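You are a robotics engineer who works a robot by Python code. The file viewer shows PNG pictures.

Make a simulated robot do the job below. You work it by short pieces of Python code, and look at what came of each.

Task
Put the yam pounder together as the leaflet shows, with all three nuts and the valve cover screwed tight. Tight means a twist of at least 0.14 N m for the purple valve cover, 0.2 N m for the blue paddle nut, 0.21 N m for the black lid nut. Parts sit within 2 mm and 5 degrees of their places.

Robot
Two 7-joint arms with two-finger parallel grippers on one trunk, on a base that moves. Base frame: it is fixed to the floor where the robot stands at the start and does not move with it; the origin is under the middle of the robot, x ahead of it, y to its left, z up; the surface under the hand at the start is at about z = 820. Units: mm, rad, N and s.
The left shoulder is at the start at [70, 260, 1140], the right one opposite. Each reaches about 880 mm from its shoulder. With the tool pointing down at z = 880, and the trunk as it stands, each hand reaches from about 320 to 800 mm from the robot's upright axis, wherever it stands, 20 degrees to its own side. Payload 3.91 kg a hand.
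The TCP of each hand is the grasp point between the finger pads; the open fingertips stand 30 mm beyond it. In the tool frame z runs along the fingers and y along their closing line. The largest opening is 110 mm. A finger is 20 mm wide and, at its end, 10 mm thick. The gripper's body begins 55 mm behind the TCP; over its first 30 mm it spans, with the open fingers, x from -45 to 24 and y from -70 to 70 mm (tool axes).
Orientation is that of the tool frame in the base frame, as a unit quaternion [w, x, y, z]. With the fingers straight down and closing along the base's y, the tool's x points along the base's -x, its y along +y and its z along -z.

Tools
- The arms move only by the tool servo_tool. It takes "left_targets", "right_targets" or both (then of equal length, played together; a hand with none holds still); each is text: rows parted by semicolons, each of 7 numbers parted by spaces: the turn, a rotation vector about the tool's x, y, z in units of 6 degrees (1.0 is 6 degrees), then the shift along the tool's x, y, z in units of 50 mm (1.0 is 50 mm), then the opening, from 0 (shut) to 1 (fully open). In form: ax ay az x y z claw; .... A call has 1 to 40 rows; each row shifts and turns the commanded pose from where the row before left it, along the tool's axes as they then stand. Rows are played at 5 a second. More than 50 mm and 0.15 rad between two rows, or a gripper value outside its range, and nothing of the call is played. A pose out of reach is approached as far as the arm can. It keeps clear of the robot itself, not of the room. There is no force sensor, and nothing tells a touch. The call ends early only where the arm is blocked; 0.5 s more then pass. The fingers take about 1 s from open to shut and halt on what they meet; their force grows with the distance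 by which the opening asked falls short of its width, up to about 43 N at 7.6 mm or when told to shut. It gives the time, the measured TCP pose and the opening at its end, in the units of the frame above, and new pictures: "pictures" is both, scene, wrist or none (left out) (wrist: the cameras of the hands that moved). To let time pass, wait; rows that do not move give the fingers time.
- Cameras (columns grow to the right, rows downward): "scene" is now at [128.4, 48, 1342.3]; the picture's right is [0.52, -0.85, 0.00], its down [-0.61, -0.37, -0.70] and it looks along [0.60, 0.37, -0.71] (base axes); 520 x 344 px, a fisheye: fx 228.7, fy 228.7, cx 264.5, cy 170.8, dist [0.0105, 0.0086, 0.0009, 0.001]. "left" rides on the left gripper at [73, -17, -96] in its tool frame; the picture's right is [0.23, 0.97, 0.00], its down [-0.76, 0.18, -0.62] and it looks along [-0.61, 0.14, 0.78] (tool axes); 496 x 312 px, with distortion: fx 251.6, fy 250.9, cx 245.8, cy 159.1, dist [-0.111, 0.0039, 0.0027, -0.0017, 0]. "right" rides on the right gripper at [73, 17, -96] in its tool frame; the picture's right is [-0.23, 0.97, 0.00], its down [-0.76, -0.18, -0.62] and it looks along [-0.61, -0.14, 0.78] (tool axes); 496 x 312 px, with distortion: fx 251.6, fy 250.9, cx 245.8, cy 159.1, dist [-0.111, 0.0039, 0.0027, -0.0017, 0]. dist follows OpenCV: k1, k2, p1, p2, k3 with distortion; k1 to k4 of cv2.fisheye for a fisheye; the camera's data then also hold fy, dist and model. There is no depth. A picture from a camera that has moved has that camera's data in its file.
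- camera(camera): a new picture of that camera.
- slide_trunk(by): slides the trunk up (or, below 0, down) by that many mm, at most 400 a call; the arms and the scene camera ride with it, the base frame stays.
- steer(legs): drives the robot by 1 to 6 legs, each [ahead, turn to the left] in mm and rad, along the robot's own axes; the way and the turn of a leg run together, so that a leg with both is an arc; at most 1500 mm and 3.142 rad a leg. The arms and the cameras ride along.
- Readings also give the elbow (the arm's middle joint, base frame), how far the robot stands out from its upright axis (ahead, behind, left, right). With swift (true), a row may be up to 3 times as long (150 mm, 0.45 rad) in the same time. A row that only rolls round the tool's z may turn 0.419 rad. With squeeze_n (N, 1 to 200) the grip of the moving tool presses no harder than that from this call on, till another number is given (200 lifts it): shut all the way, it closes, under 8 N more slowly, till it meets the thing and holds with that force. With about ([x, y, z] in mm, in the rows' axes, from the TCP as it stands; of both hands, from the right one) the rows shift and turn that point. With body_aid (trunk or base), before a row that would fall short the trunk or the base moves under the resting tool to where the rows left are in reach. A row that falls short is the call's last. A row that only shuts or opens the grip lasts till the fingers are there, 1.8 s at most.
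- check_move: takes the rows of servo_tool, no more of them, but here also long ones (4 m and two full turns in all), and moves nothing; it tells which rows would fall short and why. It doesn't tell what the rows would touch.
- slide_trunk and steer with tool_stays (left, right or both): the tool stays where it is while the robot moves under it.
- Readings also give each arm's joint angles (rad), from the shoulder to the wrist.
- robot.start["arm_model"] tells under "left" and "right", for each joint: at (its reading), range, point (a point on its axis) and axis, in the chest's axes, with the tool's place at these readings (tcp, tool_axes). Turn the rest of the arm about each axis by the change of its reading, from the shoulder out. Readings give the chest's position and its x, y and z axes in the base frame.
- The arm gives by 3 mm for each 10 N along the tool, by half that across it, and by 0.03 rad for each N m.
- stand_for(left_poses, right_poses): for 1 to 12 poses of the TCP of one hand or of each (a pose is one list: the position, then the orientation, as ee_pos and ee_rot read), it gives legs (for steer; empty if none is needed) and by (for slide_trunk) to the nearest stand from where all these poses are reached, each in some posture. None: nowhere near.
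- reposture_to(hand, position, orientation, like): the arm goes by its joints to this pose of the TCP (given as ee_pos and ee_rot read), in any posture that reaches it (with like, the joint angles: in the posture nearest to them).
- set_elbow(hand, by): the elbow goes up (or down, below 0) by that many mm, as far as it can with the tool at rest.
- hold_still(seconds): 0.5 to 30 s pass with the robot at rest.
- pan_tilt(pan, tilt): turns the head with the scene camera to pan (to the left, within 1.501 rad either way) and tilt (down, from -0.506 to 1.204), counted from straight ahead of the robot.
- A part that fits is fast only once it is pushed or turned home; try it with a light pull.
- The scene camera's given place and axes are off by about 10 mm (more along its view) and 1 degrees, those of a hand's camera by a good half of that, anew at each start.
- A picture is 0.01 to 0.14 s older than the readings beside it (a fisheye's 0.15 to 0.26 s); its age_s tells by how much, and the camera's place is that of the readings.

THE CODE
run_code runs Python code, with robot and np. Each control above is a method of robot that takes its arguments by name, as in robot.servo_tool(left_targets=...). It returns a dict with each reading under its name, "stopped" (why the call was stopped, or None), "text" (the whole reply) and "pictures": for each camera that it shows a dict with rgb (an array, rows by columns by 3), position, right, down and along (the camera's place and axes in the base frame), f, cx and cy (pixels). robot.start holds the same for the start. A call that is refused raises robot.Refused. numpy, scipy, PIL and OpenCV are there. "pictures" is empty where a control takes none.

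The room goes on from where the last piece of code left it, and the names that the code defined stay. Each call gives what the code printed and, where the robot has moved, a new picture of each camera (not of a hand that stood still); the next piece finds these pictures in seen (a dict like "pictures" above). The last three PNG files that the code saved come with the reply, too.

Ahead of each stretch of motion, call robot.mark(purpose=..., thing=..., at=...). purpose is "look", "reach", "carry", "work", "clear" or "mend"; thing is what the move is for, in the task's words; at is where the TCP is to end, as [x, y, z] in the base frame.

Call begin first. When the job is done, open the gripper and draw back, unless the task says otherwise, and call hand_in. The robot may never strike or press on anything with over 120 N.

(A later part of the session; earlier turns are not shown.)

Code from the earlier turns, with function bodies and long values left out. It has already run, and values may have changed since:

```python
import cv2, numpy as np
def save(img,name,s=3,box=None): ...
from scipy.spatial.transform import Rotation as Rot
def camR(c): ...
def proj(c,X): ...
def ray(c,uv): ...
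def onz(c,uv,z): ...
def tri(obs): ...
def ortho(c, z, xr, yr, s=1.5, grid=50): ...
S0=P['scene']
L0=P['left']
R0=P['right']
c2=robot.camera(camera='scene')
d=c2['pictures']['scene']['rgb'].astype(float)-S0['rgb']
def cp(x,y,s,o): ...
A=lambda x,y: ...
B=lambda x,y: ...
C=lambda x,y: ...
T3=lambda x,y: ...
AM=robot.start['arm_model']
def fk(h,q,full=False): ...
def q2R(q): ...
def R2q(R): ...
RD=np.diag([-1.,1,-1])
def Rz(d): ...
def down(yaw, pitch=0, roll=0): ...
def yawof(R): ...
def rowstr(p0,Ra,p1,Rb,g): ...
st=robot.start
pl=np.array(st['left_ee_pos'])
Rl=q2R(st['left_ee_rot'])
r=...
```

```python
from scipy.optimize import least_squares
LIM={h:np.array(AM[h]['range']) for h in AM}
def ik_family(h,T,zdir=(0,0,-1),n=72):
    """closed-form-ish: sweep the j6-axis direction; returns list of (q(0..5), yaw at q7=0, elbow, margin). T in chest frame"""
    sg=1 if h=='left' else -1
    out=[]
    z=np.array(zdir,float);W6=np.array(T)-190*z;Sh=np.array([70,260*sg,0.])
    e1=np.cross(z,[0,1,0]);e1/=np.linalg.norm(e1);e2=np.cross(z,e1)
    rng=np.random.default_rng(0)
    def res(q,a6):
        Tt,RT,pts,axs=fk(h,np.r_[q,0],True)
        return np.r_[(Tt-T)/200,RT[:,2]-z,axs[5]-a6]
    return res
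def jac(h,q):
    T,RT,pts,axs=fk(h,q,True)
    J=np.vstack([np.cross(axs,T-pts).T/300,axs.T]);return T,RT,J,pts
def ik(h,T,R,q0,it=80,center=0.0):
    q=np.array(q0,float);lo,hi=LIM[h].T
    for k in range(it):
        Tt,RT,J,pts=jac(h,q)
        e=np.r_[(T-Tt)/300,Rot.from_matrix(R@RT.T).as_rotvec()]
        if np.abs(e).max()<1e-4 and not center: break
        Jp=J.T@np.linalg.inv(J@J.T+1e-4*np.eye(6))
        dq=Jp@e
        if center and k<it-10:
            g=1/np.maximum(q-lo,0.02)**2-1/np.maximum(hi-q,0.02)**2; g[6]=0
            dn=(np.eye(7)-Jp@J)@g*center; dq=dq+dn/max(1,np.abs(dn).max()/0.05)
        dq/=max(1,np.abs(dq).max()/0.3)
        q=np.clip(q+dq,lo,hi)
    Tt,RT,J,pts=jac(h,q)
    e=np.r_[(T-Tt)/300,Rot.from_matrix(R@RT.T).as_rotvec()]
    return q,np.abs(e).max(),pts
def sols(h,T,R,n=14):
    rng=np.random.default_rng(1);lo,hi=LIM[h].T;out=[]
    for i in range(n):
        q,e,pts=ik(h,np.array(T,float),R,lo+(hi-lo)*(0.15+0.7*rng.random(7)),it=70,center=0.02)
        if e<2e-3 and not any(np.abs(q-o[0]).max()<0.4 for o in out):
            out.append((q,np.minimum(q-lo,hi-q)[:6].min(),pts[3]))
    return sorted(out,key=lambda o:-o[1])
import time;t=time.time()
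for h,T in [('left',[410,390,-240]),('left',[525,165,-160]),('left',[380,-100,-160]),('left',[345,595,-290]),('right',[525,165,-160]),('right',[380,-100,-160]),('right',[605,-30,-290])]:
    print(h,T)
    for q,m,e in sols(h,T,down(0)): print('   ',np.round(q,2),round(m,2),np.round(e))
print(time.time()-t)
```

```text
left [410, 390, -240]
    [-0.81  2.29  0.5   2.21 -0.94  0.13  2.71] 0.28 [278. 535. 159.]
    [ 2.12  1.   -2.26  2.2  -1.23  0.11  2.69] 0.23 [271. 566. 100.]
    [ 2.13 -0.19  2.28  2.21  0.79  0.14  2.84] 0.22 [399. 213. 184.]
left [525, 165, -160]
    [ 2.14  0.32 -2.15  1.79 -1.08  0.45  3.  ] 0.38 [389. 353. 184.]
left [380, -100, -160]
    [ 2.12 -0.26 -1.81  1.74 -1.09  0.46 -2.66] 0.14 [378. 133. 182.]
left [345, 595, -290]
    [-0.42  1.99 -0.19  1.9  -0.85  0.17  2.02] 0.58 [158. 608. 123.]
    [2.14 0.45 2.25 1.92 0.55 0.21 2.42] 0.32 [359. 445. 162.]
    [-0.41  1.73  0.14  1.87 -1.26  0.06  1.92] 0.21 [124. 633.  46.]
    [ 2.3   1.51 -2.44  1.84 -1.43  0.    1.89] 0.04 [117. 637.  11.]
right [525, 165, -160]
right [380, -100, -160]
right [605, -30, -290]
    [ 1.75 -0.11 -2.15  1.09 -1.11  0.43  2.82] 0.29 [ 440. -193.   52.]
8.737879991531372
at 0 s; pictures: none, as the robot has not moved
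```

```python
LIMW={h:LIM[h].copy() for h in LIM}
def ikA(h,T,R=None,q0=None,free7=True):
    global LIM
    old=LIM[h].copy()
    if free7: LIM[h][6]=[-20,20]
    try:
        q,e,pts=ik(h,np.array(T,float),down(180) if R is None else R,[2.0,0.4,-2.15,1.7,-1.08,0.4,0] if q0 is None else q0,it=60,center=0.02)
    finally: LIM[h][:]=old
    lo,hi=LIM[h].T
    return q,e,np.minimum(q-lo,hi-q)[:6].min(),pts[3]
ys=list(range(-250,800,100))
for z in (-390,-290,-190,-90,10):
    print('z',z,'   ',' '.join('%5d'%y for y in ys))
    for x in range(800,200,-75):
        row=[]
        for y in ys:
            q,e,m,el=ikA('left',[x,y,z])
            row.append('%5.2f'%m if e<2e-3 else '    .')
        print('   x',x,'  ',' '.join(row))
```

```text
z -390      -250  -150   -50    50   150   250   350   450   550   650   750
   x 800        .     .     .     .     .     .     .     .     .     .     .
   x 725        .     .     .     .     .     .     .     .     .     .     .
   x 650        .     .     .  0.14  0.37  0.38  0.37  0.35     .     .     .
   x 575        .     .  0.07  0.37  0.40  0.40  0.39  0.38  0.37     .     .
   x 500        .     .  0.20  0.40  0.41  0.40  0.38  0.37  0.37  0.37     .
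   x 425        .     .  0.21  0.40  0.40  0.38  0.37  0.35  0.35  0.35  0.39
   x 350        .     .  0.18  0.39  0.29  0.22  0.26  0.33  0.32  0.33  0.35
   x 275        .     .  0.10  0.26  0.08  0.01  0.05  0.22  0.39  0.45  0.41
z -290      -250  -150   -50    50   150   250   350   450   550   650   750
   x 800        .     .     .     .     .     .     .     .     .     .     .
   x 725        .     .     .     .     .     .     .     .     .     .     .
   x 650        .     .     .  0.22  0.34  0.34  0.31  0.28     .     .     .
   x 575        .     .  0.12  0.39  0.38  0.36  0.33  0.30  0.27  0.04     .
   x 500        .     .  0.21  0.42  0.40  0.37  0.32  0.28  0.25  0.23     .
   x 425        .     .  0.22  0.43  0.38  0.32  0.30  0.24  0.19  0.18  0.19
   x 350        .     .  0.18  0.29  0.12  0.04  0.09  0.18  0.08  0.04  0.12
   x 275        .     .  0.10  0.09     .     .     .  0.02  0.31  0.54  0.42
z -190      -250  -150   -50    50   150   250   350   450   550   650   750
   x 800        .     .     .     .     .     .     .     .     .     .     .
   x 725        .     .     .     .     .     .     .     .     .     .     .
   x 650        .     .     .  0.22  0.31  0.29  0.24  0.17     .     .     .
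   x 575        .     .  0.12  0.39  0.37  0.33  0.27  0.20  0.13     .     .
   x 500        .     .  0.22  0.43  0.40  0.34  0.27  0.17  0.11  0.08     .
   x 425        .  0.01  0.25  0.46  0.33  0.26  0.25  0.15  0.05  0.01  0.03
   x 350        .  0.00  0.23  0.24  0.06     .  0.02  0.08     .     .     .
   x 275        .     .  0.16  0.04     .     .     .     .  0.26  0.44     .
z -90      -250  -150   -50    50   150   250   350   450   550   650   750
   x 800        .     .     .     .     .     .     .     .     .     .     .
   x 725        .     .     .     .     .     .     .     .     .     .     .
   x 650        .     .     .  0.07  0.20  0.19  0.09     .     .     .     .
   x 575        .     .  0.08  0.36  0.34  0.28  0.17  0.11  0.01     .     .
   x 500        .     .  0.22  0.43  0.39  0.31  0.19  0.12  0.00     .     .
   x 425        .  0.01  0.28  0.47  0.38  0.32  0.23  0.06     .     .     .
   x 350        .  0.04  0.29  0.29  0.12  0.04  0.08  0.00     .     .     .
   x 275        .  0.02  0.26  0.09     .     .     .     .     .     .     .
z 10      -250  -150   -50    50   150   250   350   450   550   650   750
   x 800        .     .     .     .     .     .     .     .     .     .     .
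   x 725        .     .     .     .     .     .     .     .     .     .     .
   x 650        .     .     .     .     .     .     .     .     .     .     .
   x 575        .     .  0.02  0.23  0.24  0.18  0.05     .     .     .     .
   x 500        .     .  0.16  0.40  0.34  0.26  0.10  0.00     .     .     .
   x 425        .     .  0.27  0.43  0.37  0.27  0.16     .     .     .     .
   x 350        .  0.06  0.33  0.42  0.29  0.22  0.08     .     .     .     .
   x 275        .  0.10  0.35  0.26  0.08  0.00  0.00     .     .     .     .
at 0 s; pictures: none, as the robot has not moved
```

```python
save(R0['rgb'],'a.png',8,(340,0,496,180))
save(S0['rgb'],'b.png',8,(340,110,496,270))
from scipy.interpolate import RegularGridInterpolator as RGI
gx=np.arange(200,760,30);gy=np.arange(-140,760,60);gz=[-390,-290,-190,-90]
MM=np.zeros((len(gx),len(gy),len(gz)))
t=time.time()
def ikA2(h,T):
    old=LIM[h].copy();LIM[h][6]=[-20,20]
    q,e,pts=ik(h,np.array(T,float),down(180),[2.0,0.4,-2.15,1.7,-1.08,0.4,0],it=28,center=0.03)
    LIM[h][:]=old;lo,hi=old.T
    return np.minimum(q-lo,hi-q)[:6].min() if e<3e-3 else -e*3
for i,x in enumerate(gx):
    for j,y in enumerate(gy):
        for k,z in enumerate(gz): MM[i,j,k]=ikA2('left',[x,y,z])
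print(time.time()-t)
MI=RGI((gx,gy,gz),MM,bounds_error=False,fill_value=-1)
print(np.round(MM[:,:,1],2)[::-1])
```

```text
37.76810836791992
[[-1.54 -1.55 -1.56 -1.59 -1.68 -1.22 -1.05 -1.05 -1.19 -1.51 -1.67 -1.54
  -1.54 -1.55 -1.79]
 [-1.55 -1.55 -1.59 -1.11 -0.67 -0.24  0.02  0.03 -0.15 -0.59 -1.06 -1.6
  -1.52 -1.39 -1.55]
 [-1.54 -1.51 -0.97 -0.22  0.2   0.3   0.31  0.31  0.29  0.24 -0.04 -0.82
  -1.48 -1.35 -1.36]
 [-1.61 -1.03 -0.04  0.19  0.34  0.34  0.34  0.33  0.32  0.3   0.27  0.1
  -0.78 -1.44 -1.56]
 [-1.11 -0.49  0.1   0.29  0.36  0.36  0.36  0.34  0.33  0.31  0.29  0.27
   0.08 -0.91 -1.47]
 [-1.02 -0.13  0.18  0.35  0.38  0.38  0.37  0.35  0.33  0.31  0.3   0.28
   0.25 -0.15 -1.1 ]
 [-0.73  0.06  0.23  0.39  0.4   0.39  0.37  0.35  0.33  0.31  0.29  0.28
   0.26  0.24 -0.6 ]
 [-0.43  0.11  0.27  0.4   0.41  0.39  0.38  0.35  0.33  0.31  0.29  0.27
   0.25  0.24  0.06]
 [-0.16  0.14  0.29  0.42  0.41  0.4   0.38  0.35  0.33  0.3   0.28  0.26
   0.24  0.23  0.22]
 [ 0.    0.15  0.3   0.42  0.42  0.4   0.38  0.35  0.32  0.29  0.26  0.24
   0.22  0.22  0.21]
 [ 0.02  0.16  0.3   0.43  0.43  0.41  0.38  0.35  0.31  0.28  0.24  0.22
   0.2   0.19  0.19]
 [ 0.03  0.16  0.29  0.43  0.39  0.31  0.27  0.26  0.3   0.26  0.22  0.2
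   0.16  0.15  0.16]
 [ 0.02  0.14  0.27  0.41  0.29  0.21  0.16  0.15  0.18  0.25  0.19  0.16
   0.13  0.12  0.14]
 [ 0.    0.13  0.24  0.32  0.19  0.1   0.05  0.05  0.08  0.16  0.16  0.12
   0.07  0.04  0.07]
 [-0.08  0.1   0.21  0.23  0.1   0.02 -0.16 -0.21 -0.08  0.06  0.14  0.04
  -0.07 -0.08 -0.07]
 [-0.2   0.06  0.17  0.15  0.03 -0.29 -0.58 -0.63 -0.43 -0.11  0.07 -0.08
  -0.06 -0.05 -0.07]
 [-0.35  0.03  0.13  0.08 -0.16 -0.63 -1.   -1.05 -0.76 -0.37  0.   -0.04
   0.01  0.03  0.02]
 [-0.51 -0.09  0.07  0.02 -0.39 -0.93 -1.42 -1.48 -1.07 -0.67 -0.24  0.02
   0.07  0.09  0.07]
 [-0.68 -0.29  0.   -0.16 -0.65 -1.17 -1.83 -1.93 -1.3  -0.97 -0.44  0.07
   0.13  0.15  0.14]]
at 0 s; pictures: a.png, b.png
```

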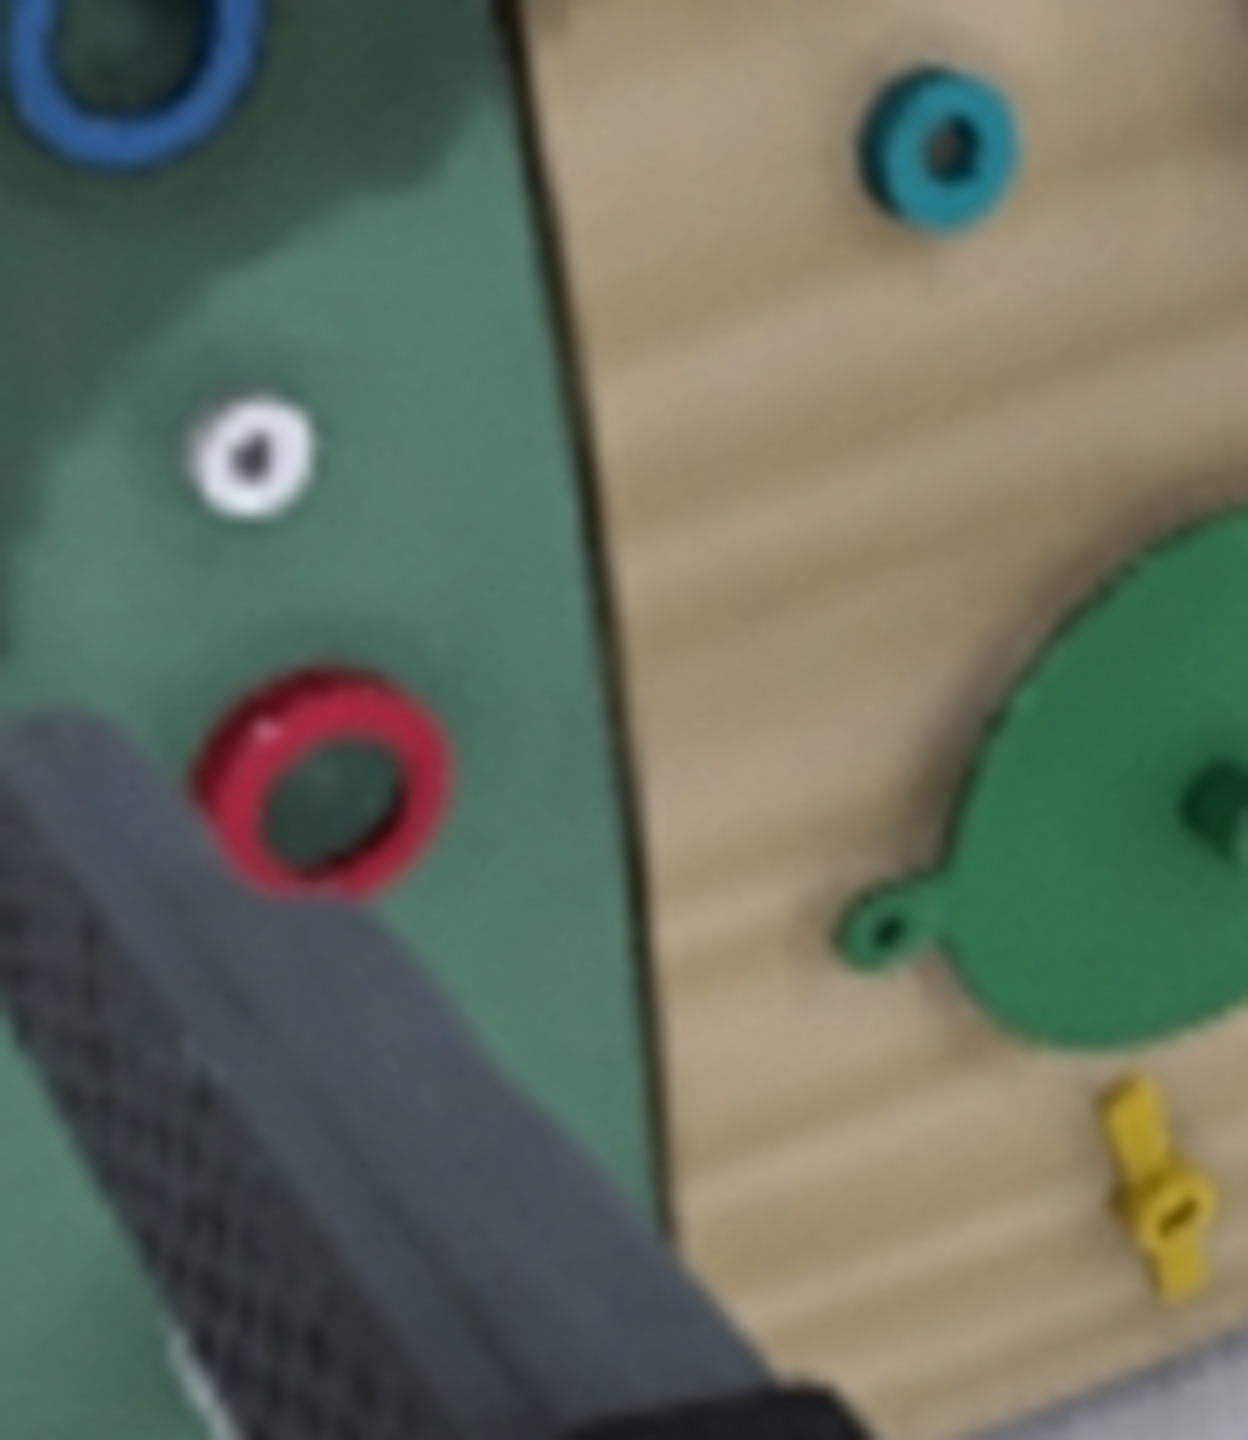

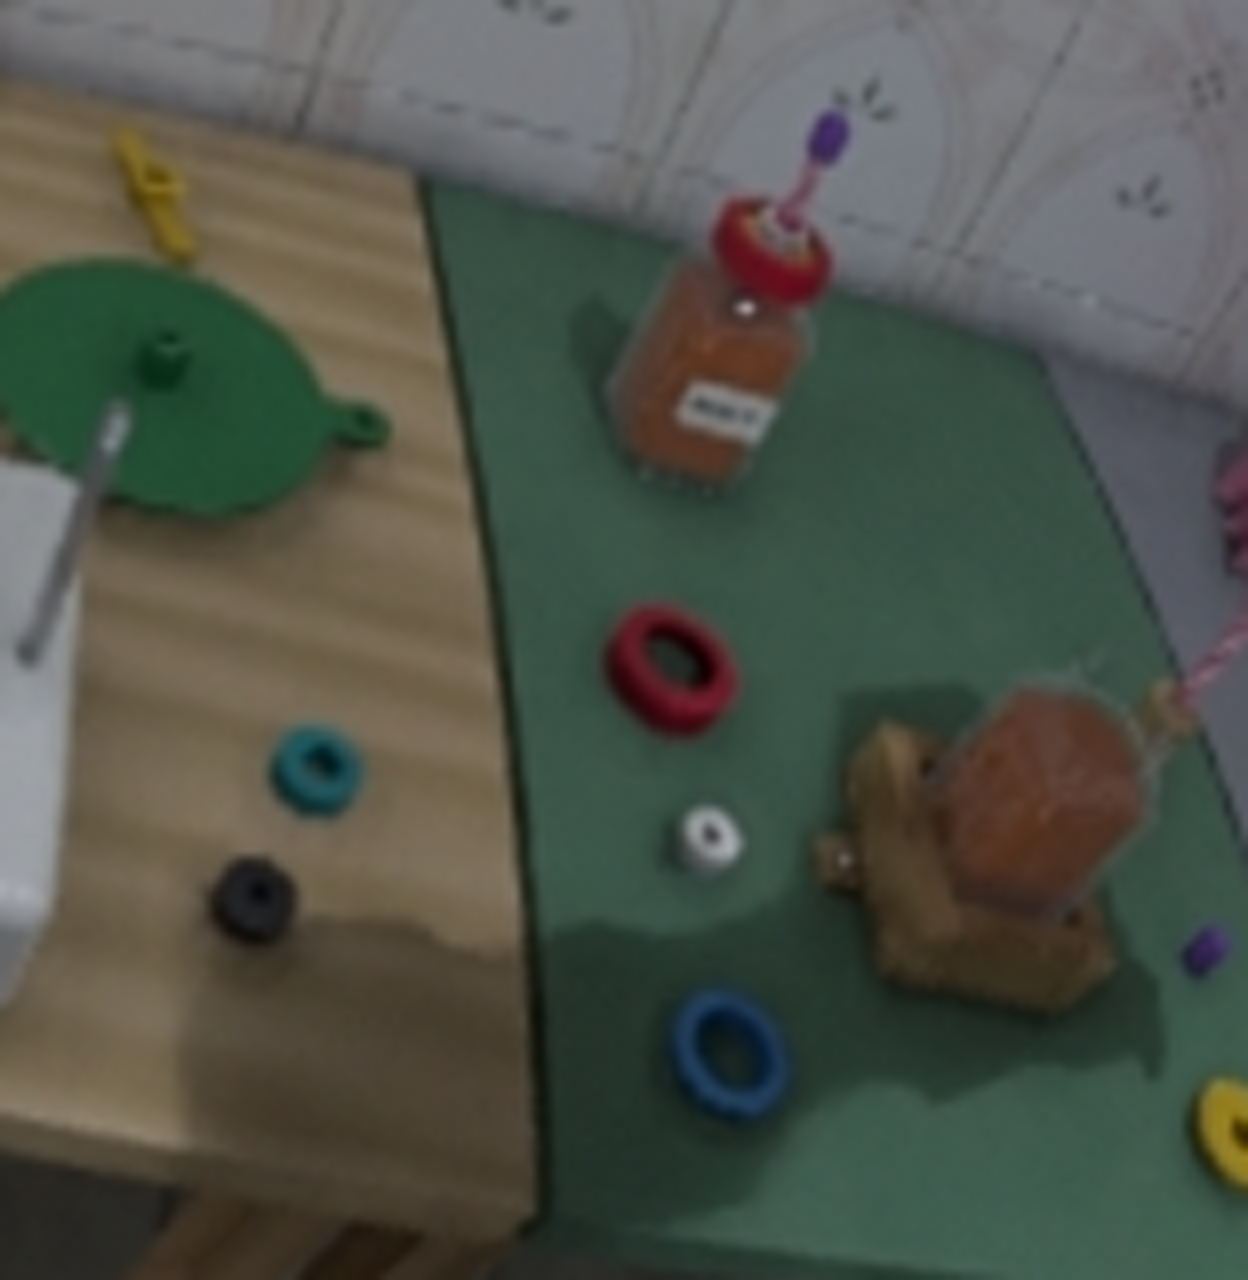

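```python
def corr(c,x):
    R=camR(c);d=dict(c);d['position']=c['position']+R@x[:3];R2=R@Rot.from_rotvec(x[3:6]).as_matrix()
    d['right'],d['down'],d['along']=R2.T;return d
RA=lambda x,y:cp(x,y,8,(340,0)); SB=lambda x,y:cp(x,y,8,(340,110))
obs={'earN':[(0,A(187,464)),(1,B(1008,190))],'earF':[(0,A(393,100)),(1,B(1168,780))],'shT':[(0,A(960,303)),(1,B(135,625))],'shF':[(0,A(930,475)),(1,B(283,475))],
'stRF':[(0,A(1226,540)),(1,B(35,512))],'blue':[(0,T3(477,469)),(1,T3(1014,314))],'red':[(0,T3(485,529)),(1,T3(915,194))],'spacer':[(0,T3(584,508)),(1,T3(755,300))],
'leafBR':[(0,T3(802,412)),(1,T3(549,565))],'black':[(0,T3(571,441)),(1,T3(860,416))],'tabL':[(0,T3(337,541)),(1,T3(1265,75))],
'teal':[(0,SB(322,763)),(2,RA(952,150))],'white':[(0,SB(711,834)),(2,RA(254,458))],'redring':[(0,SB(677,655)),(2,RA(337,800))],'lidear':[(0,SB(366,420)),(2,RA(886,933))],'yellow':[(0,SB(158,178)),(2,RA(1180,1216))],'bluering':[(0,SB(733,1048)),(2,RA(140,22))]}
zp={'tabL':(820,2),'leafBR':(821,2),'blue':(838,5),'black':(838,5),'teal':(832,4),'lidear':(832,5),'yellow':(834,4)}
cams=[S0,L0,R0];names=list(obs)
X0=np.array([tri([(cams[i],u) for i,u in obs[n]])[0] for n in names])
def f(x):
    cs=[corr(cams[i],x[6*i:6*i+6]) for i in range(3)];X=x[18:].reshape(-1,3);r=[]
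    for k,n in enumerate(names):
        for i,u in obs[n]: r+=list((proj(cs[i],X[k])-u)/0.5)
        if n in zp: r.append((X[k,2]-zp[n][0])/zp[n][1])
    r+=list(x[0:3]/[6,6,10])+list(x[3:6]/0.012)
    for i in (1,2): r+=list(x[6*i:6*i+3]/[3.5,3.5,6])+list(x[6*i+3:6*i+6]/0.007)
    return np.array(r)
s=least_squares(f,np.r_[np.zeros(18),X0.ravel()])
print(s.cost);print(np.round(s.x[:18].reshape(3,6),4))
for n,X in zip(names,s.x[18:].reshape(-1,3)): print(n,np.round(X,1))
XC={'scene':s.x[:6].copy(),'left':s.x[6:12].copy(),'right':s.x[12:18].copy()}
Sc=corr(S0,XC['scene'])
for n,p,z in [('studL',A(635,412),880),('studR',A(1226,540),880),('purple',C(322,150),820),('wall1',C(100,70),820),('wall2',C(1060,250),820),('blackR',C(899,972),838),('lid',C(803,455),835),('gasket',C(278,330),826)]:
    print(n,np.round(onz(Sc,p,z)))
```

```text
11.301123639684736
[[-3.2541e+00 -2.4537e+00  8.5249e+00 -1.1500e-02 -2.3000e-02 -4.7000e-03]
 [-1.0625e+00  1.3510e-01 -1.1005e+00 -1.8000e-03  1.9000e-03  7.9000e-03]
 [-7.1230e-01  8.9100e-02 -2.7819e+00 -0.0000e+00  1.0000e-04 -1.1000e-03]]
earN [383.6 382.2 895.1]
earF [570.7 440.6 894.1]
shT [506.6 175.1 971.3]
shF [503.7 173.7 899.9]
stRF [532.3  79.8 899.1]
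blue [400.9 681.9 836.3]
red [345.4 595.6 832.5]
spacer [431.9 522.7 829.6]
leafBR [701.3 413.9 822. ]
black [496.3 610.8 837.6]
tabL [226.2 773.4 819. ]
teal [602.3 -33.4 832. ]
white [ 646.2 -192.9  837.8]
redring [ 730.9 -169.2  838.1]
lidear [799.9 -11.5 831.8]
yellow [919.4 121.  833.9]
bluering [ 557.9 -215.   834.6]
studL [493. 278. 880.]
studR [547.  81. 880.]
purple [886. 370. 820.]
wall1 [894. 510. 820.]
wall2 [1045.   -8.  820.]
blackR [531. -25. 838.]
lid [771.  81. 835.]
gasket [730. 317. 826.]
at 0 s; pictures: none, as the robot has not moved
```

```python
def mg(h,W,st,tr=0):
    x,y,th=st;p=Rz(-th)@(np.array(W,float)-[x,y,0]);p[2]=np.clip(p[2]-1140-tr,-390,-90)
    if h=='right':p[1]*=-1
    return float(MI(p)[0])
ctr=[510,175]
tasks={'pot':('left',[478,411,900]),'ctrL':('left',ctr+[960]),'ctrLhi':('left',ctr+[1040]),'ctrR':('right',ctr+[960]),'ctrRhi':('right',ctr+[1040]),'teal':('right',[602,-33,850]),'red':('left',[345,595,850]),'spacer':('left',[432,523,850]),
'blue':('left',[401,682,850]),'blackL':('left',[496,611,850]),'valve':('left',[503,545,860]),'blackR':('right',[531,-25,850]),'gasket':('any',[730,317,850]),'lid':('right',[771,81,860]),'yellow':('right',[919,121,850]),'purple':('any',[886,370,860]),'studL':('left',[485,270,1020]),'studR':('right',[535,80,1020])}
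def score(st,keys,tr=0):
    o={}
    for k in keys:
        h,W=tasks[k]
        o[k]=max(mg('left',W,st,tr),mg('right',W,st,tr)) if h=='any' else mg(h,W,st,tr)
    return o
from scipy.optimize import differential_evolution as de
for keys in ([k for k in tasks if k not in('purple',)],[k for k in tasks if k not in('purple','yellow')],list(tasks),[k for k in tasks if k not in('pot','red','spacer','teal')],[k for k in tasks if k not in('pot','red','spacer','teal','purple')]):
    r=de(lambda s:-min(score(s[:3],keys,s[3]).values()),[(0,300),(-100,300),(-30,60),(-100,100)],seed=0,maxiter=25,popsize=10,polish=False)
    print(np.round(r.x),round(-r.fun,2),{k:round(v,2) for k,v in score(r.x[:3],list(tasks),r.x[3]).items()})
```

```text
[241. -99.  35.  99.] 0.16 {'pot': 0.37, 'ctrL': 0.33, 'ctrLhi': 0.29, 'ctrR': 0.16, 'ctrRhi': 0.19, 'teal': 0.24, 'red': 0.36, 'spacer': 0.38, 'blue': 0.37, 'blackL': 0.38, 'valve': 0.38, 'blackR': 0.16, 'gasket': 0.23, 'lid': 0.4, 'yellow': 0.2, 'purple': -1.0, 'studL': 0.27, 'studR': 0.26}
[116.  82.  12. 100.] 0.31 {'pot': 0.34, 'ctrL': 0.36, 'ctrLhi': 0.38, 'ctrR': 0.31, 'ctrRhi': 0.34, 'teal': 0.4, 'red': 0.32, 'spacer': 0.36, 'blue': 0.34, 'blackL': 0.37, 'valve': 0.37, 'blackR': 0.35, 'gasket': 0.31, 'lid': 0.35, 'yellow': -1.0, 'purple': -1.0, 'studL': 0.31, 'studR': 0.37}
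[242.  24.  15.   6.] -0.31 {'pot': -0.17, 'ctrL': 0.02, 'ctrLhi': 0.09, 'ctrR': 0.13, 'ctrRhi': 0.2, 'teal': 0.08, 'red': 0.0, 'spacer': 0.09, 'blue': -0.03, 'blackL': 0.2, 'valve': 0.22, 'blackR': -0.27, 'gasket': 0.39, 'lid': 0.41, 'yellow': 0.07, 'purple': -0.28, 'studL': -0.31, 'studR': 0.19}
[229.  52.  12.  -1.] -0.28 {'pot': -0.34, 'ctrL': 0.07, 'ctrLhi': 0.13, 'ctrR': 0.17, 'ctrRhi': 0.23, 'teal': 0.09, 'red': -0.05, 'spacer': -0.03, 'blue': -0.08, 'blackL': 0.17, 'valve': 0.19, 'blackR': -0.28, 'gasket': 0.39, 'lid': 0.4, 'yellow': -0.23, 'purple': -0.16, 'studL': -0.27, 'studR': 0.18}
[240. -99.  35. 100.] 0.16 {'pot': 0.37, 'ctrL': 0.34, 'ctrLhi': 0.3, 'ctrR': 0.17, 'ctrRhi': 0.19, 'teal': 0.24, 'red': 0.37, 'spacer': 0.38, 'blue': 0.37, 'blackL': 0.38, 'valve': 0.38, 'blackR': 0.16, 'gasket': 0.21, 'lid': 0.4, 'yellow': 0.22, 'purple': -1.0, 'studL': 0.28, 'studR': 0.27}
at 0 s; pictures: none, as the robot has not moved
```

```python
LF=lambda x,y:cp(x,y,10,(170,45))
BL=onz(Sc,LF(57,755),822);BR=onz(Sc,LF(972,925),822);print(BL,BR,np.linalg.norm(BL-BR))
ev=(BL-BR)/np.linalg.norm(BL-BR)
def top(uv,B):
    v=ray(Sc,uv)[0];t=(B-Sc['position'])@ev/(v@ev);return Sc['position']+t*v
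print(top(LF(142,75),BL),top(LF(1097,120),BR))
for n,p in [('legR',T3(985,915)),('legR2',T3(1025,922)),('legL',T3(565,785)),('legL2',T3(530,772))]: print(n,np.round(onz(Sc,p,0)))
print('corner R',np.round(onz(Sc,T3(1220,785),820)),'corner L',np.round(onz(Sc,T3(337,541),820)))
for z in (150,250,350): print('wheel',np.round(onz(Sc,T3(800,965),z)))
for stn in [(116,82,14),(135,85,14),(150,90,14)]:
  for tr in (0,60):
    print(stn,tr,{k:round(v,2) for k,v in score(stn,list(tasks),tr).items()})
for stn in [(135,85,40),(250,113,14),(220,105,25)]:
    print(stn,{k:round(v,2) for k,v in score(stn,list(tasks),60).items()})
```

```text
[604.42011248 830.91632486 822.        ] [700.47345568 415.84366196 822.        ] 426.0417353093699
[ 752.43530408  865.16901184 1082.91842531] [ 837.89089576  447.64388807 1085.18593269]
legR [ 514. -109.    0.]
legR2 [ 536. -186.    0.]
legL [289. 749.   0.]
legL2 [263. 833.   0.]
corner R [ 471. -157.  820.] corner L [225. 769. 820.]
wheel [245. 134. 150.]
wheel [235. 128. 250.]
wheel [226. 121. 350.]
(116, 82, 14) 0 {'pot': 0.32, 'ctrL': 0.35, 'ctrLhi': 0.38, 'ctrR': 0.37, 'ctrRhi': 0.4, 'teal': 0.37, 'red': 0.15, 'spacer': 0.29, 'blue': 0.21, 'blackL': 0.29, 'valve': 0.31, 'blackR': 0.16, 'gasket': 0.27, 'lid': 0.35, 'yellow': -1.0, 'purple': -1.0, 'studL': 0.37, 'studR': 0.36}
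(116, 82, 14) 60 {'pot': 0.34, 'ctrL': 0.33, 'ctrLhi': 0.36, 'ctrR': 0.36, 'ctrRhi': 0.38, 'teal': 0.38, 'red': 0.25, 'spacer': 0.33, 'blue': 0.29, 'blackL': 0.34, 'valve': 0.35, 'blackR': 0.26, 'gasket': 0.22, 'lid': 0.37, 'yellow': -1.0, 'purple': -1.0, 'studL': 0.34, 'studR': 0.33}
(135, 85, 14) 0 {'pot': 0.24, 'ctrL': 0.33, 'ctrLhi': 0.37, 'ctrR': 0.34, 'ctrRhi': 0.38, 'teal': 0.32, 'red': 0.13, 'spacer': 0.24, 'blue': 0.19, 'blackL': 0.28, 'valve': 0.31, 'blackR': 0.09, 'gasket': 0.32, 'lid': 0.36, 'yellow': -1.0, 'purple': -1.0, 'studL': 0.3, 'studR': 0.3}
(135, 85, 14) 60 {'pot': 0.28, 'ctrL': 0.32, 'ctrLhi': 0.34, 'ctrR': 0.33, 'ctrRhi': 0.35, 'teal': 0.36, 'red': 0.23, 'spacer': 0.31, 'blue': 0.28, 'blackL': 0.34, 'valve': 0.34, 'blackR': 0.2, 'gasket': 0.3, 'lid': 0.38, 'yellow': -1.0, 'purple': -1.0, 'studL': 0.27, 'studR': 0.26}
(150, 90, 14) 0 {'pot': 0.19, 'ctrL': 0.32, 'ctrLhi': 0.36, 'ctrR': 0.32, 'ctrRhi': 0.36, 'teal': 0.26, 'red': 0.09, 'spacer': 0.19, 'blue': 0.17, 'blackL': 0.28, 'valve': 0.3, 'blackR': 0.02, 'gasket': 0.34, 'lid': 0.37, 'yellow': -1.0, 'purple': -1.0, 'studL': 0.25, 'studR': 0.24}
(150, 90, 14) 60 {'pot': 0.23, 'ctrL': 0.3, 'ctrLhi': 0.33, 'ctrR': 0.31, 'ctrRhi': 0.33, 'teal': 0.33, 'red': 0.2, 'spacer': 0.28, 'blue': 0.27, 'blackL': 0.33, 'valve': 0.34, 'blackR': 0.14, 'gasket': 0.34, 'lid': 0.38, 'yellow': -1.0, 'purple': -1.0, 'studL': 0.22, 'studR': 0.21}
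(135, 85, 40) {'pot': 0.4, 'ctrL': -1.0, 'ctrLhi': -1.0, 'ctrR': 0.04, 'ctrRhi': 0.02, 'teal': -0.02, 'red': 0.38, 'spacer': 0.4, 'blue': 0.38, 'blackL': 0.38, 'valve': 0.39, 'blackR': -0.53, 'gasket': 0.38, 'lid': 0.33, 'yellow': 0.32, 'purple': -1.0, 'studL': 0.17, 'studR': -0.67}
(250, 113, 14) {'pot': -0.48, 'ctrL': 0.14, 'ctrLhi': 0.18, 'ctrR': 0.13, 'ctrRhi': 0.16, 'teal': -0.09, 'red': -0.17, 'spacer': -0.17, 'blue': 0.18, 'blackL': 0.27, 'valve': 0.19, 'blackR': -0.59, 'gasket': 0.41, 'lid': 0.4, 'yellow': 0.35, 'purple': -0.0, 'studL': -0.27, 'studR': -0.28}
(220, 105, 25) {'pot': 0.16, 'ctrL': 0.13, 'ctrLhi': 0.18, 'ctrR': 0.08, 'ctrRhi': 0.07, 'teal': -0.23, 'red': 0.15, 'spacer': 0.22, 'blue': 0.3, 'blackL': 0.35, 'valve': 0.36, 'blackR': -0.83, 'gasket': 0.34, 'lid': 0.38, 'yellow': 0.36, 'purple': -1.46, 'studL': 0.16, 'studR': -0.65}
at 0 s; pictures: none, as the robot has not moved
```

```python
ST={'r':robot.start}
VIEWS=[]
def upd(r):
    if 'left_ee_pos' in r: ST['r']=r
    return r
def pose(h,r=None):
    r=r or ST['r'];return np.array(r[h+'_ee_pos'],float),q2R(r[h+'_ee_rot'])
def brief(r,hs=('left','right')):
    print('t',r.get('clock'),'stopped',r['stopped'],'base',r['robot x, y, heading'],'chest',r['chest position'])
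    for h in hs:
        p,R=pose(h,r);print(' ',h,p,'yaw %.2f'%yawof(R),'zdir',np.round(R[:,2],4),'w',r[h+'_width'],'q',r[h+'_joint angles'])
def snap(cam,n=4,tag=''):
    ps=[robot.camera(camera=cam)['pictures'][cam] for i in range(n)]
    c=dict(ps[-1]);c['rgbf']=np.mean([p['rgb'] for p in ps],0).astype(np.float32);c['rgb']=np.round(c['rgbf']).astype(np.uint8)
    c['cam']=cam;c['tag']=tag;c['r']={k:v for k,v in ST['r'].items() if k not in('pictures','arm_model')};c['id']=len(VIEWS)
    VIEWS.append(c);return c
for cam in ('scene','left','right'): snap(cam,4,'start')
robot.mark(purpose='reach',thing='pot of the yam pounder',at=[305,625,1225])
r=upd(robot.slide_trunk(by=60));brief(r)
r=upd(robot.steer(legs=[[0,0.60],[145,0],[0,-0.36]]));brief(r)
print(r['text'])
for cam in ('scene','left','right'): snap(cam,4,'stand1')
save(VIEWS[3]['rgb'],'a.png',3);save(VIEWS[4]['rgb'],'b.png',3);save(VIEWS[5]['rgb'],'c.png',3)
```

```text
t 1.4 stopped None base [0.5, -0.1, -0.0] chest [0.8, 0.2, 1200.5]
  left [ 309.6  482.6 1223. ] yaw -0.00 zdir [-0.002 -0.002 -1.   ] w 110.3 q [0.169, 2.527, -0.054, 2.11, -1.096, 0.867, 2.218]
  right [ 565.5 -387.1 1213.8] yaw 0.00 zdir [ 0.002 -0.002 -1.   ] w 110.3 q [2.334, -0.105, 2.101, 1.255, 1.454, 0.843, -2.562]
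t 6.2 stopped None base [120.6, 78.8, 0.236] chest [120.2, 83.9, 1198.6]
  left [ 305.6  626.4 1224.1] yaw 13.78 zdir [ 2.e-03  2.e-04 -1.e+00] w 110.3 q [0.169, 2.527, -0.052, 2.11, -1.096, 0.867, 2.218]
  right [ 759.9 -157.9 1213.1] yaw 13.89 zdir [ 4.e-03  5.e-04 -1.e+00] w 110.3 q [2.332, -0.105, 2.1, 1.255, 1.456, 0.841, -2.56]
clock: 6.2
left_ee_pos: [305.6, 626.4, 1224.1]
left_ee_rot: [0.001, -0.12, 0.993, 0.0]
left_width: 110.3
left_joint angles: [0.169, 2.527, -0.052, 2.11, -1.096, 0.867, 2.218]
left_elbow: [52.7, 558.9, 1510.1]
right_ee_pos: [759.9, -157.9, 1213.1]
right_ee_rot: [0.002, -0.121, 0.993, 0.0]
right_width: 110.3
right_joint angles: [2.332, -0.105, 2.1, 1.255, 1.456, 0.841, -2.56]
right_elbow: [524.7, -74.3, 1451.2]
trunk travel left (down, up): [-710.0, 230.0]
robot x, y, heading: [120.6, 78.8, 0.236]
stands out: [618.0, 284.0, 557.0, 479.0]
chest position: [120.2, 83.9, 1198.6]
chest axes: [[0.9712, 0.2384, 0.0001], [-0.2384, 0.9712, -0.0006], [-0.0002, 0.0005, 1.0]]
head pan, tilt: [0.55, 0.791]
at 6 s; pictures: scene, right, left, a.png, b.png, c.png
```

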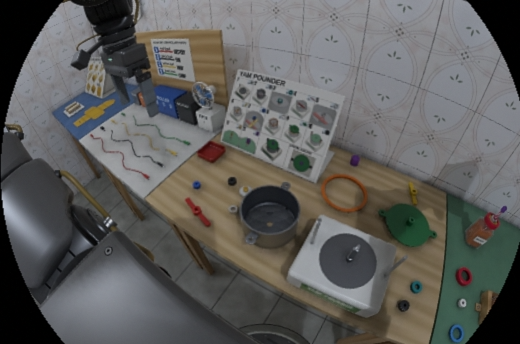

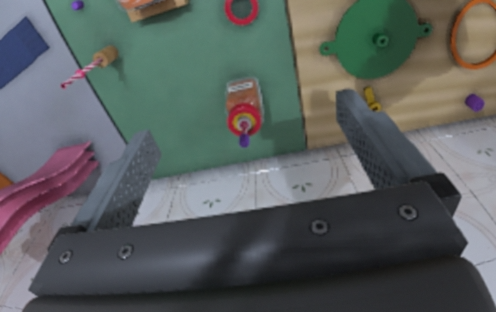

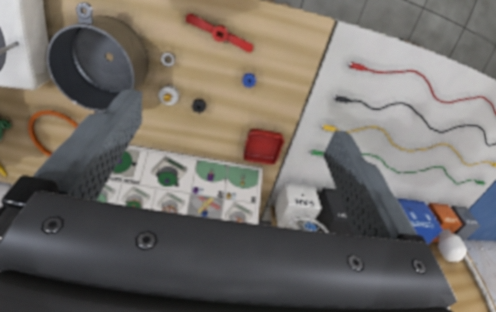

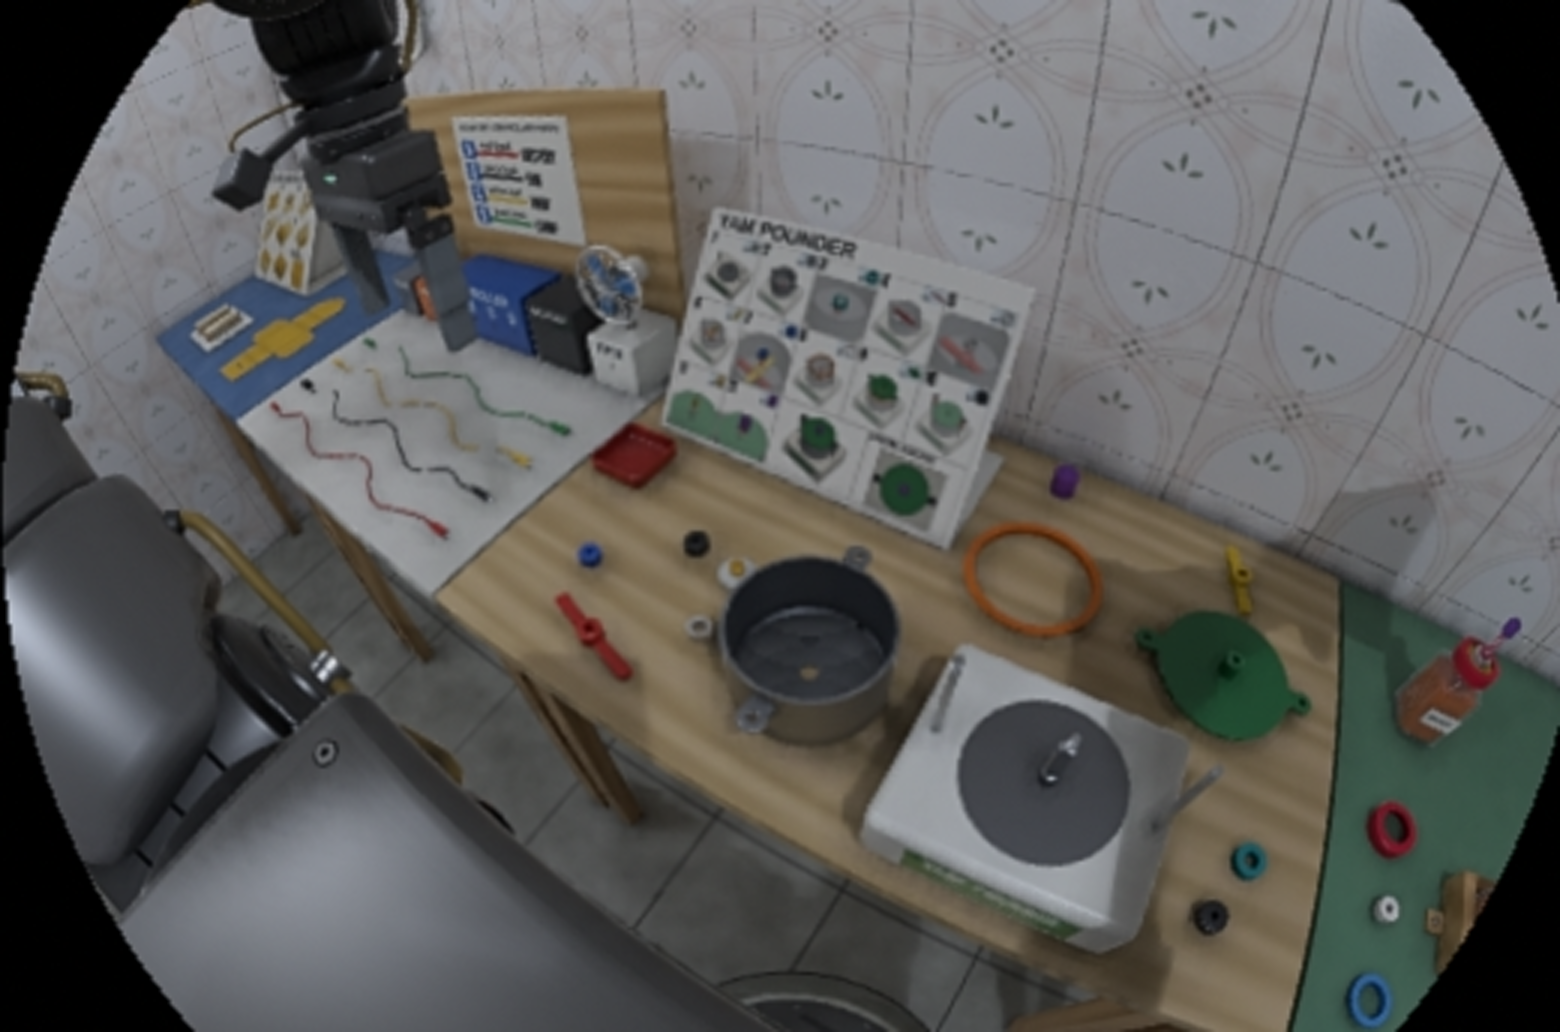

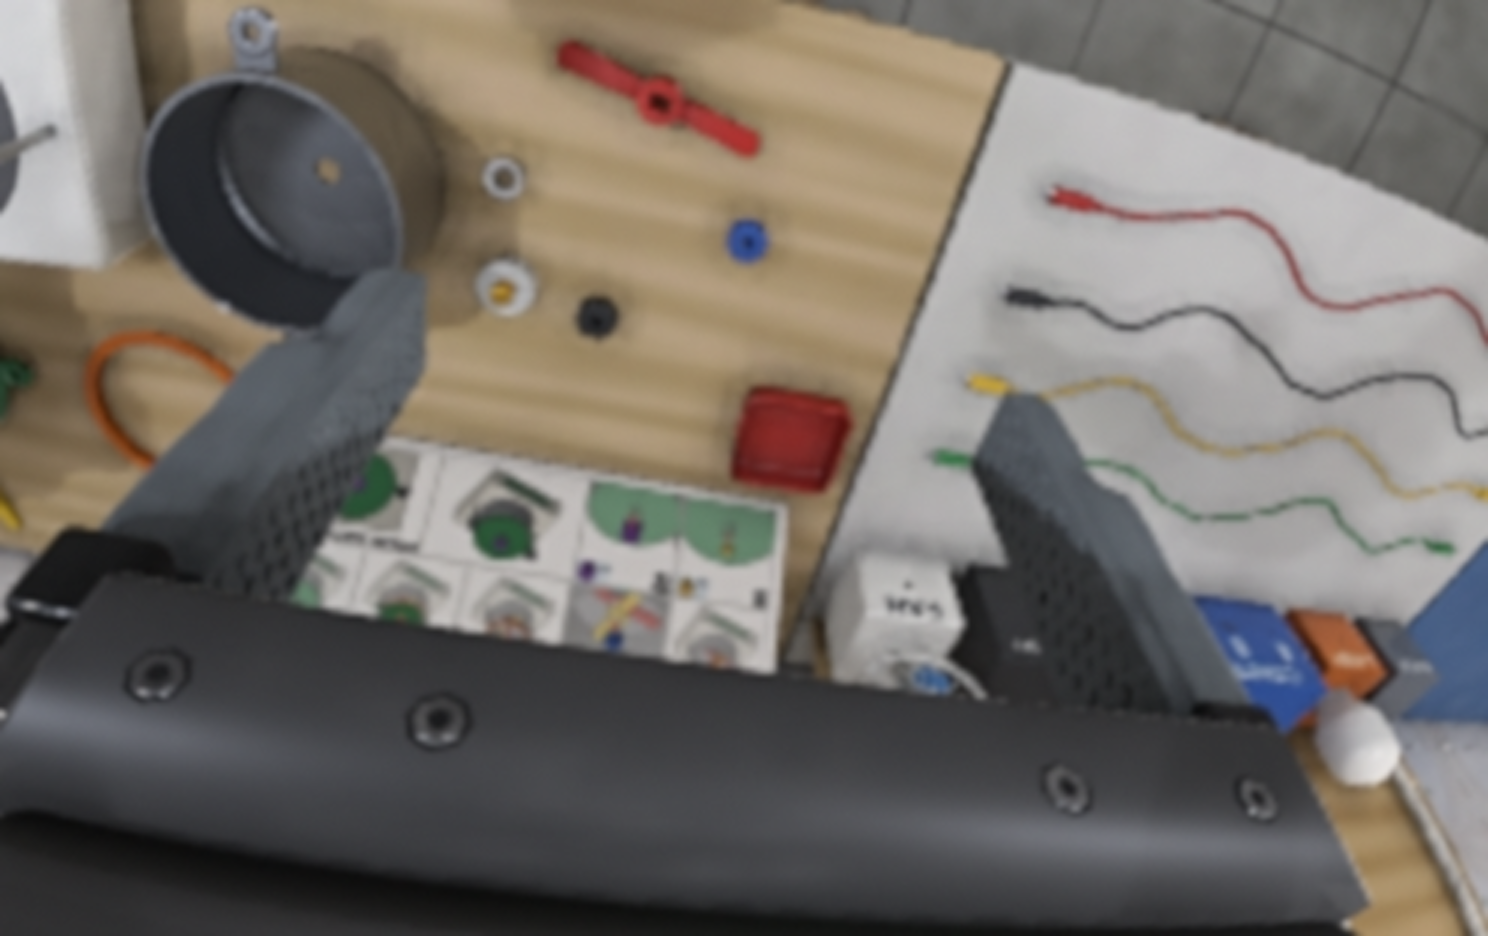

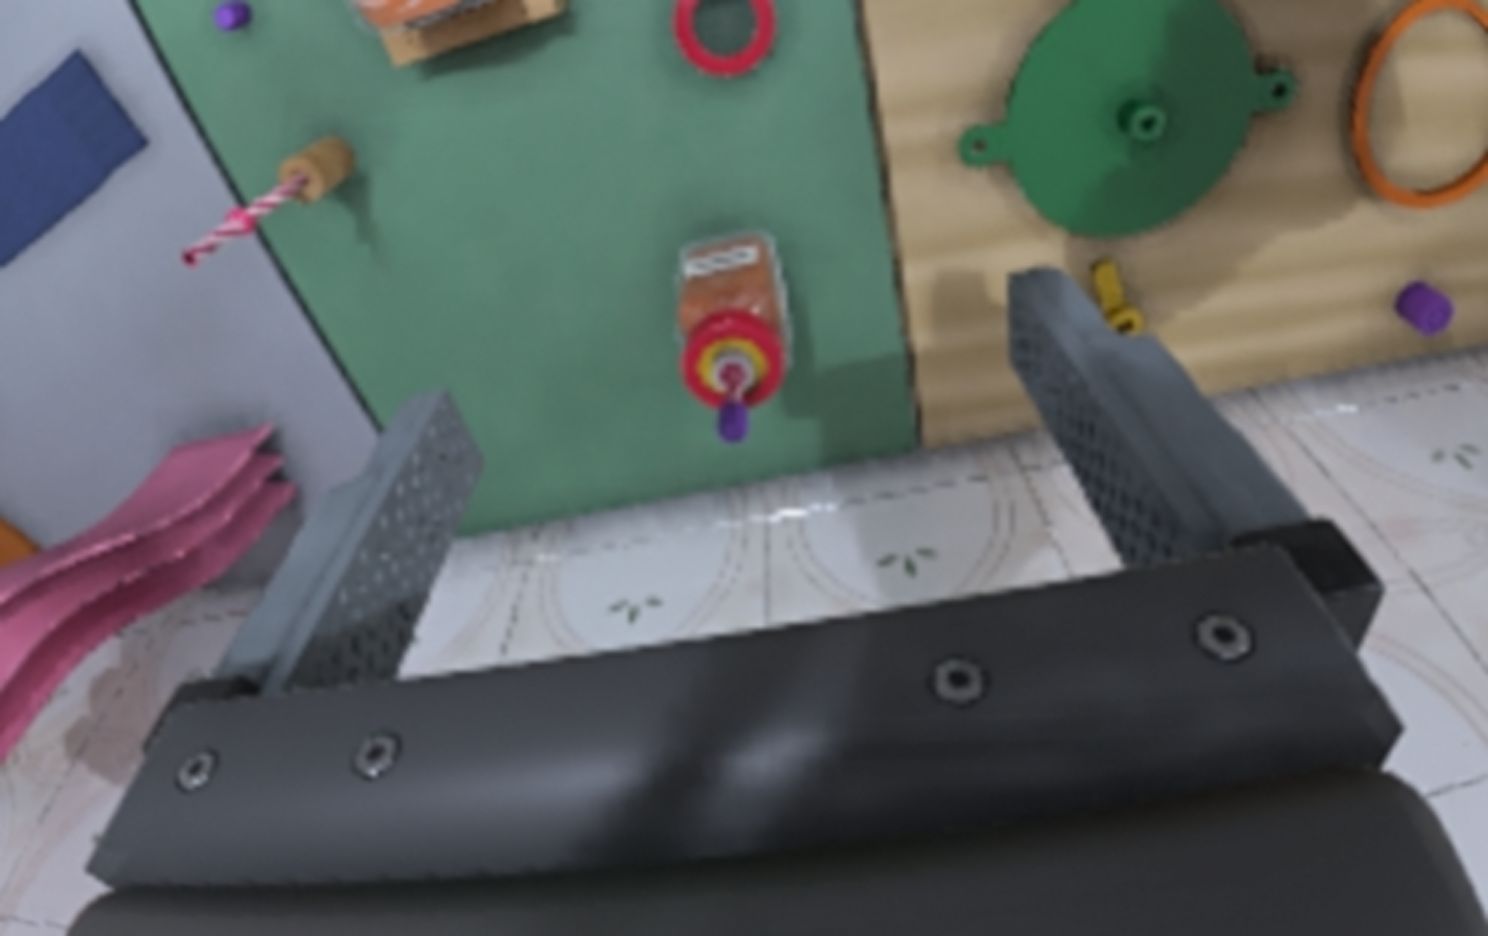

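```python
CAMT={'left':(np.array([73,-17,-96.]),None),'right':(np.array([73,17,-96.]),None)}
for h,i in (('left',1),('right',2)):
    p,R=pose(h,VIEWS[i]['r']);c=VIEWS[i]
    print(h,R.T@(c['position']-p),np.round(R.T@camR(c),4).tolist())
    p,R=pose(h,VIEWS[i+3]['r']);c=VIEWS[i+3]
    print(h,R.T@(c['position']-p),np.round(R.T@camR(c),4).tolist())
    CAMT[h]=(R.T@(c['position']-p),R.T@camR(c))
def vcam(h,p,R):
    c=dict(L0);c['position']=p+R@CAMT[h][0];c['right'],c['down'],c['along']=(R@CAMT[h][1]).T;return c
def tochest(p,R):
    r=ST['r'];C_=np.array(r['chest axes']).T;return C_.T@(np.array(p,float)-r['chest position']),C_.T@R
def ikw(h,p,R,q0=None):
    T,Rr=tochest(p,R);q,e,m,el=ikA(h,T,Rr,q0);q[6]=(q[6]+np.pi)%(2*np.pi)-np.pi;return np.round(q,2),round(e,4),round(m,2)
eu=np.array([0.974,0.225,0]);up=eu*np.sin(np.radians(28))+[0,0,np.cos(np.radians(28))]
def leafpt(a,b): return BL+(BR-BL)*a+up*298*b
ims=[]
cands=[([560,640,1100],down(14,24)),([530,530,1100],down(-20,24))]
for p,R in cands:
    c=vcam('left',np.array(p,float),R);im=VIEWS[4]['rgb'].copy()
    for a in np.linspace(0,1,6): cv2.polylines(im,[np.int32(proj(c,[leafpt(a,b) for b in np.linspace(0,.92,10)]))],False,(255,0,255))
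    for b in np.linspace(0,.92,4): cv2.polylines(im,[np.int32(proj(c,[leafpt(a,b) for a in np.linspace(0,1,10)]))],False,(255,0,255))
    ims.append(im);print(ikw('left',p,R))
save(np.hstack(ims),'a.png',1.5)
print(ikw('left',[427,360,900],down(-45)),ikw('left',[461,228,1050],down(-137)))
```

```text
left [ 73.28825361 -16.1        -94.05361175] [[0.2264, -0.7599, -0.6094], [0.974, 0.1775, 0.1405], [0.0014, -0.6253, 0.7803]]
left [ 71.52253626 -17.85346994 -95.43788775] [[0.2274, -0.7632, -0.6048], [0.9738, 0.1775, 0.1422], [-0.0012, -0.6213, 0.7836]]
right [ 73.10921998  16.70921998 -95.48001844] [[-0.2271, -0.7618, -0.6067], [0.9739, -0.178, -0.141], [-0.0006, -0.6228, 0.7824]]
right [ 70.8886175   17.48199669 -97.79061152] [[-0.228, -0.7621, -0.606], [0.9737, -0.1782, -0.1423], [0.0004, -0.6225, 0.7826]]
(array([ 2.32,  0.98, -2.19,  1.83, -1.2 ,  0.09,  2.38]), np.float64(0.0), np.float64(0.27))
(array([ 2.3 ,  1.01, -2.05,  2.09, -1.13,  0.2 ,  2.1 ]), np.float64(0.0), np.float64(0.33))
(array([ 1.86,  0.42, -2.16,  2.39, -1.05, -0.14,  2.4 ]), np.float64(0.0), np.float64(0.12)) (array([ 2.23,  0.12, -1.91,  2.24, -0.97,  0.37,  1.05]), np.float64(0.0), np.float64(0.28))
at 6 s; pictures: a.png
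```

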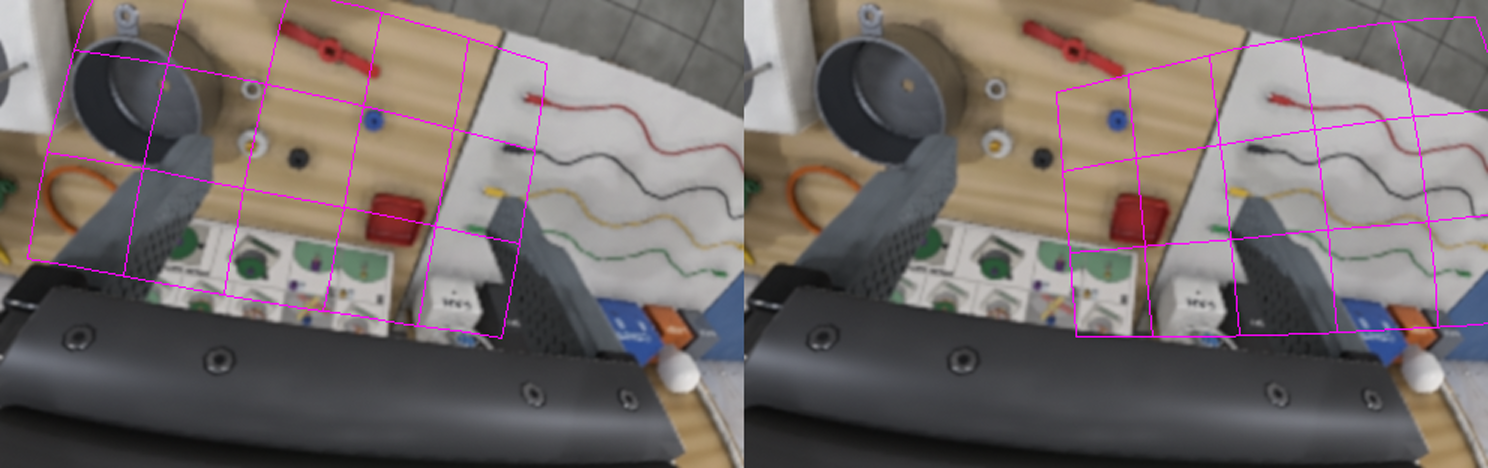

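```python
for o in (0,3):
    s_,l_,r_=VIEWS[o:o+3]
    print(camR(s_).T@(l_['position']-s_['position']),camR(s_).T@(r_['position']-s_['position']),s_['position'],l_['position'],r_['position'])
    print(np.round(Rot.from_matrix(camR(s_).T@camR(l_)).as_rotvec(),4),np.round(Rot.from_matrix(camR(s_).T@camR(r_)).as_rotvec(),4))
p1=np.array([555,660,1095.]);R1=down(16,22)
q,e,m=ikw('left',p1,R1);print(q,e,m)
q0=np.array(ST['r']['left_joint angles'])
for t in np.linspace(0,1,9):
    T,RT,pts,ax=fk('left',q0+(q-q0)*t,True);Cc=np.array(ST['r']['chest axes']).T
    print(np.round(Cc@T+ST['r']['chest position']),np.round(Cc@RT[:,2],2),np.round(Cc@pts[3]+ST['r']['chest position']))
```

```text
[-300.02697657 -162.81643804  278.16640853] [5.45184666e+02 1.14752473e-01 1.30171722e+02] [ 128.4   48.  1342.3] [ 237.2  466.5 1259.1] [ 491.2 -369.1 1249.7]
[-0.3118 -0.1539 -2.8817] [-0.6765 -0.1309 -2.4731]
[-298.95161822 -163.62301696  277.9952127 ] [545.881943    -1.49199465 130.58111756] [ 233.2  160.1 1402.1] [ 240.2  592.  1319.4] [ 686.5 -158.  1310.6]
[-0.3084 -0.1554 -2.8811] [-0.6749 -0.1292 -2.4736]
[ 2.32  0.98 -2.22  1.77 -1.21  0.12  2.35] 0.0 0.25
[ 306.  626. 1223.] [ 0. -0. -1.] [  53.  561. 1507.]
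[ 273.  678. 1190.] [ 0.21 -0.1  -0.97] [ -20.  606. 1441.]
[ 268.  705. 1132.] [ 0.35 -0.2  -0.91] [ -53.  647. 1359.]
[ 298.  706. 1071.] [ 0.43 -0.3  -0.85] [ -43.  683. 1281.]
[ 353.  687. 1024.] [ 0.44 -0.38 -0.81] [   2.  711. 1224.]
[ 418.  659. 1003.] [ 0.41 -0.4  -0.82] [  70.  729. 1201.]
[ 478.  637. 1006.] [ 0.36 -0.34 -0.87] [ 141.  732. 1218.]
[ 525.  634. 1034.] [ 0.34 -0.17 -0.92] [ 200.  719. 1268.]
[ 556.  659. 1093.] [ 0.36  0.1  -0.93] [ 231.  688. 1342.]
at 6 s; pictures: none, as the robot has not moved
```

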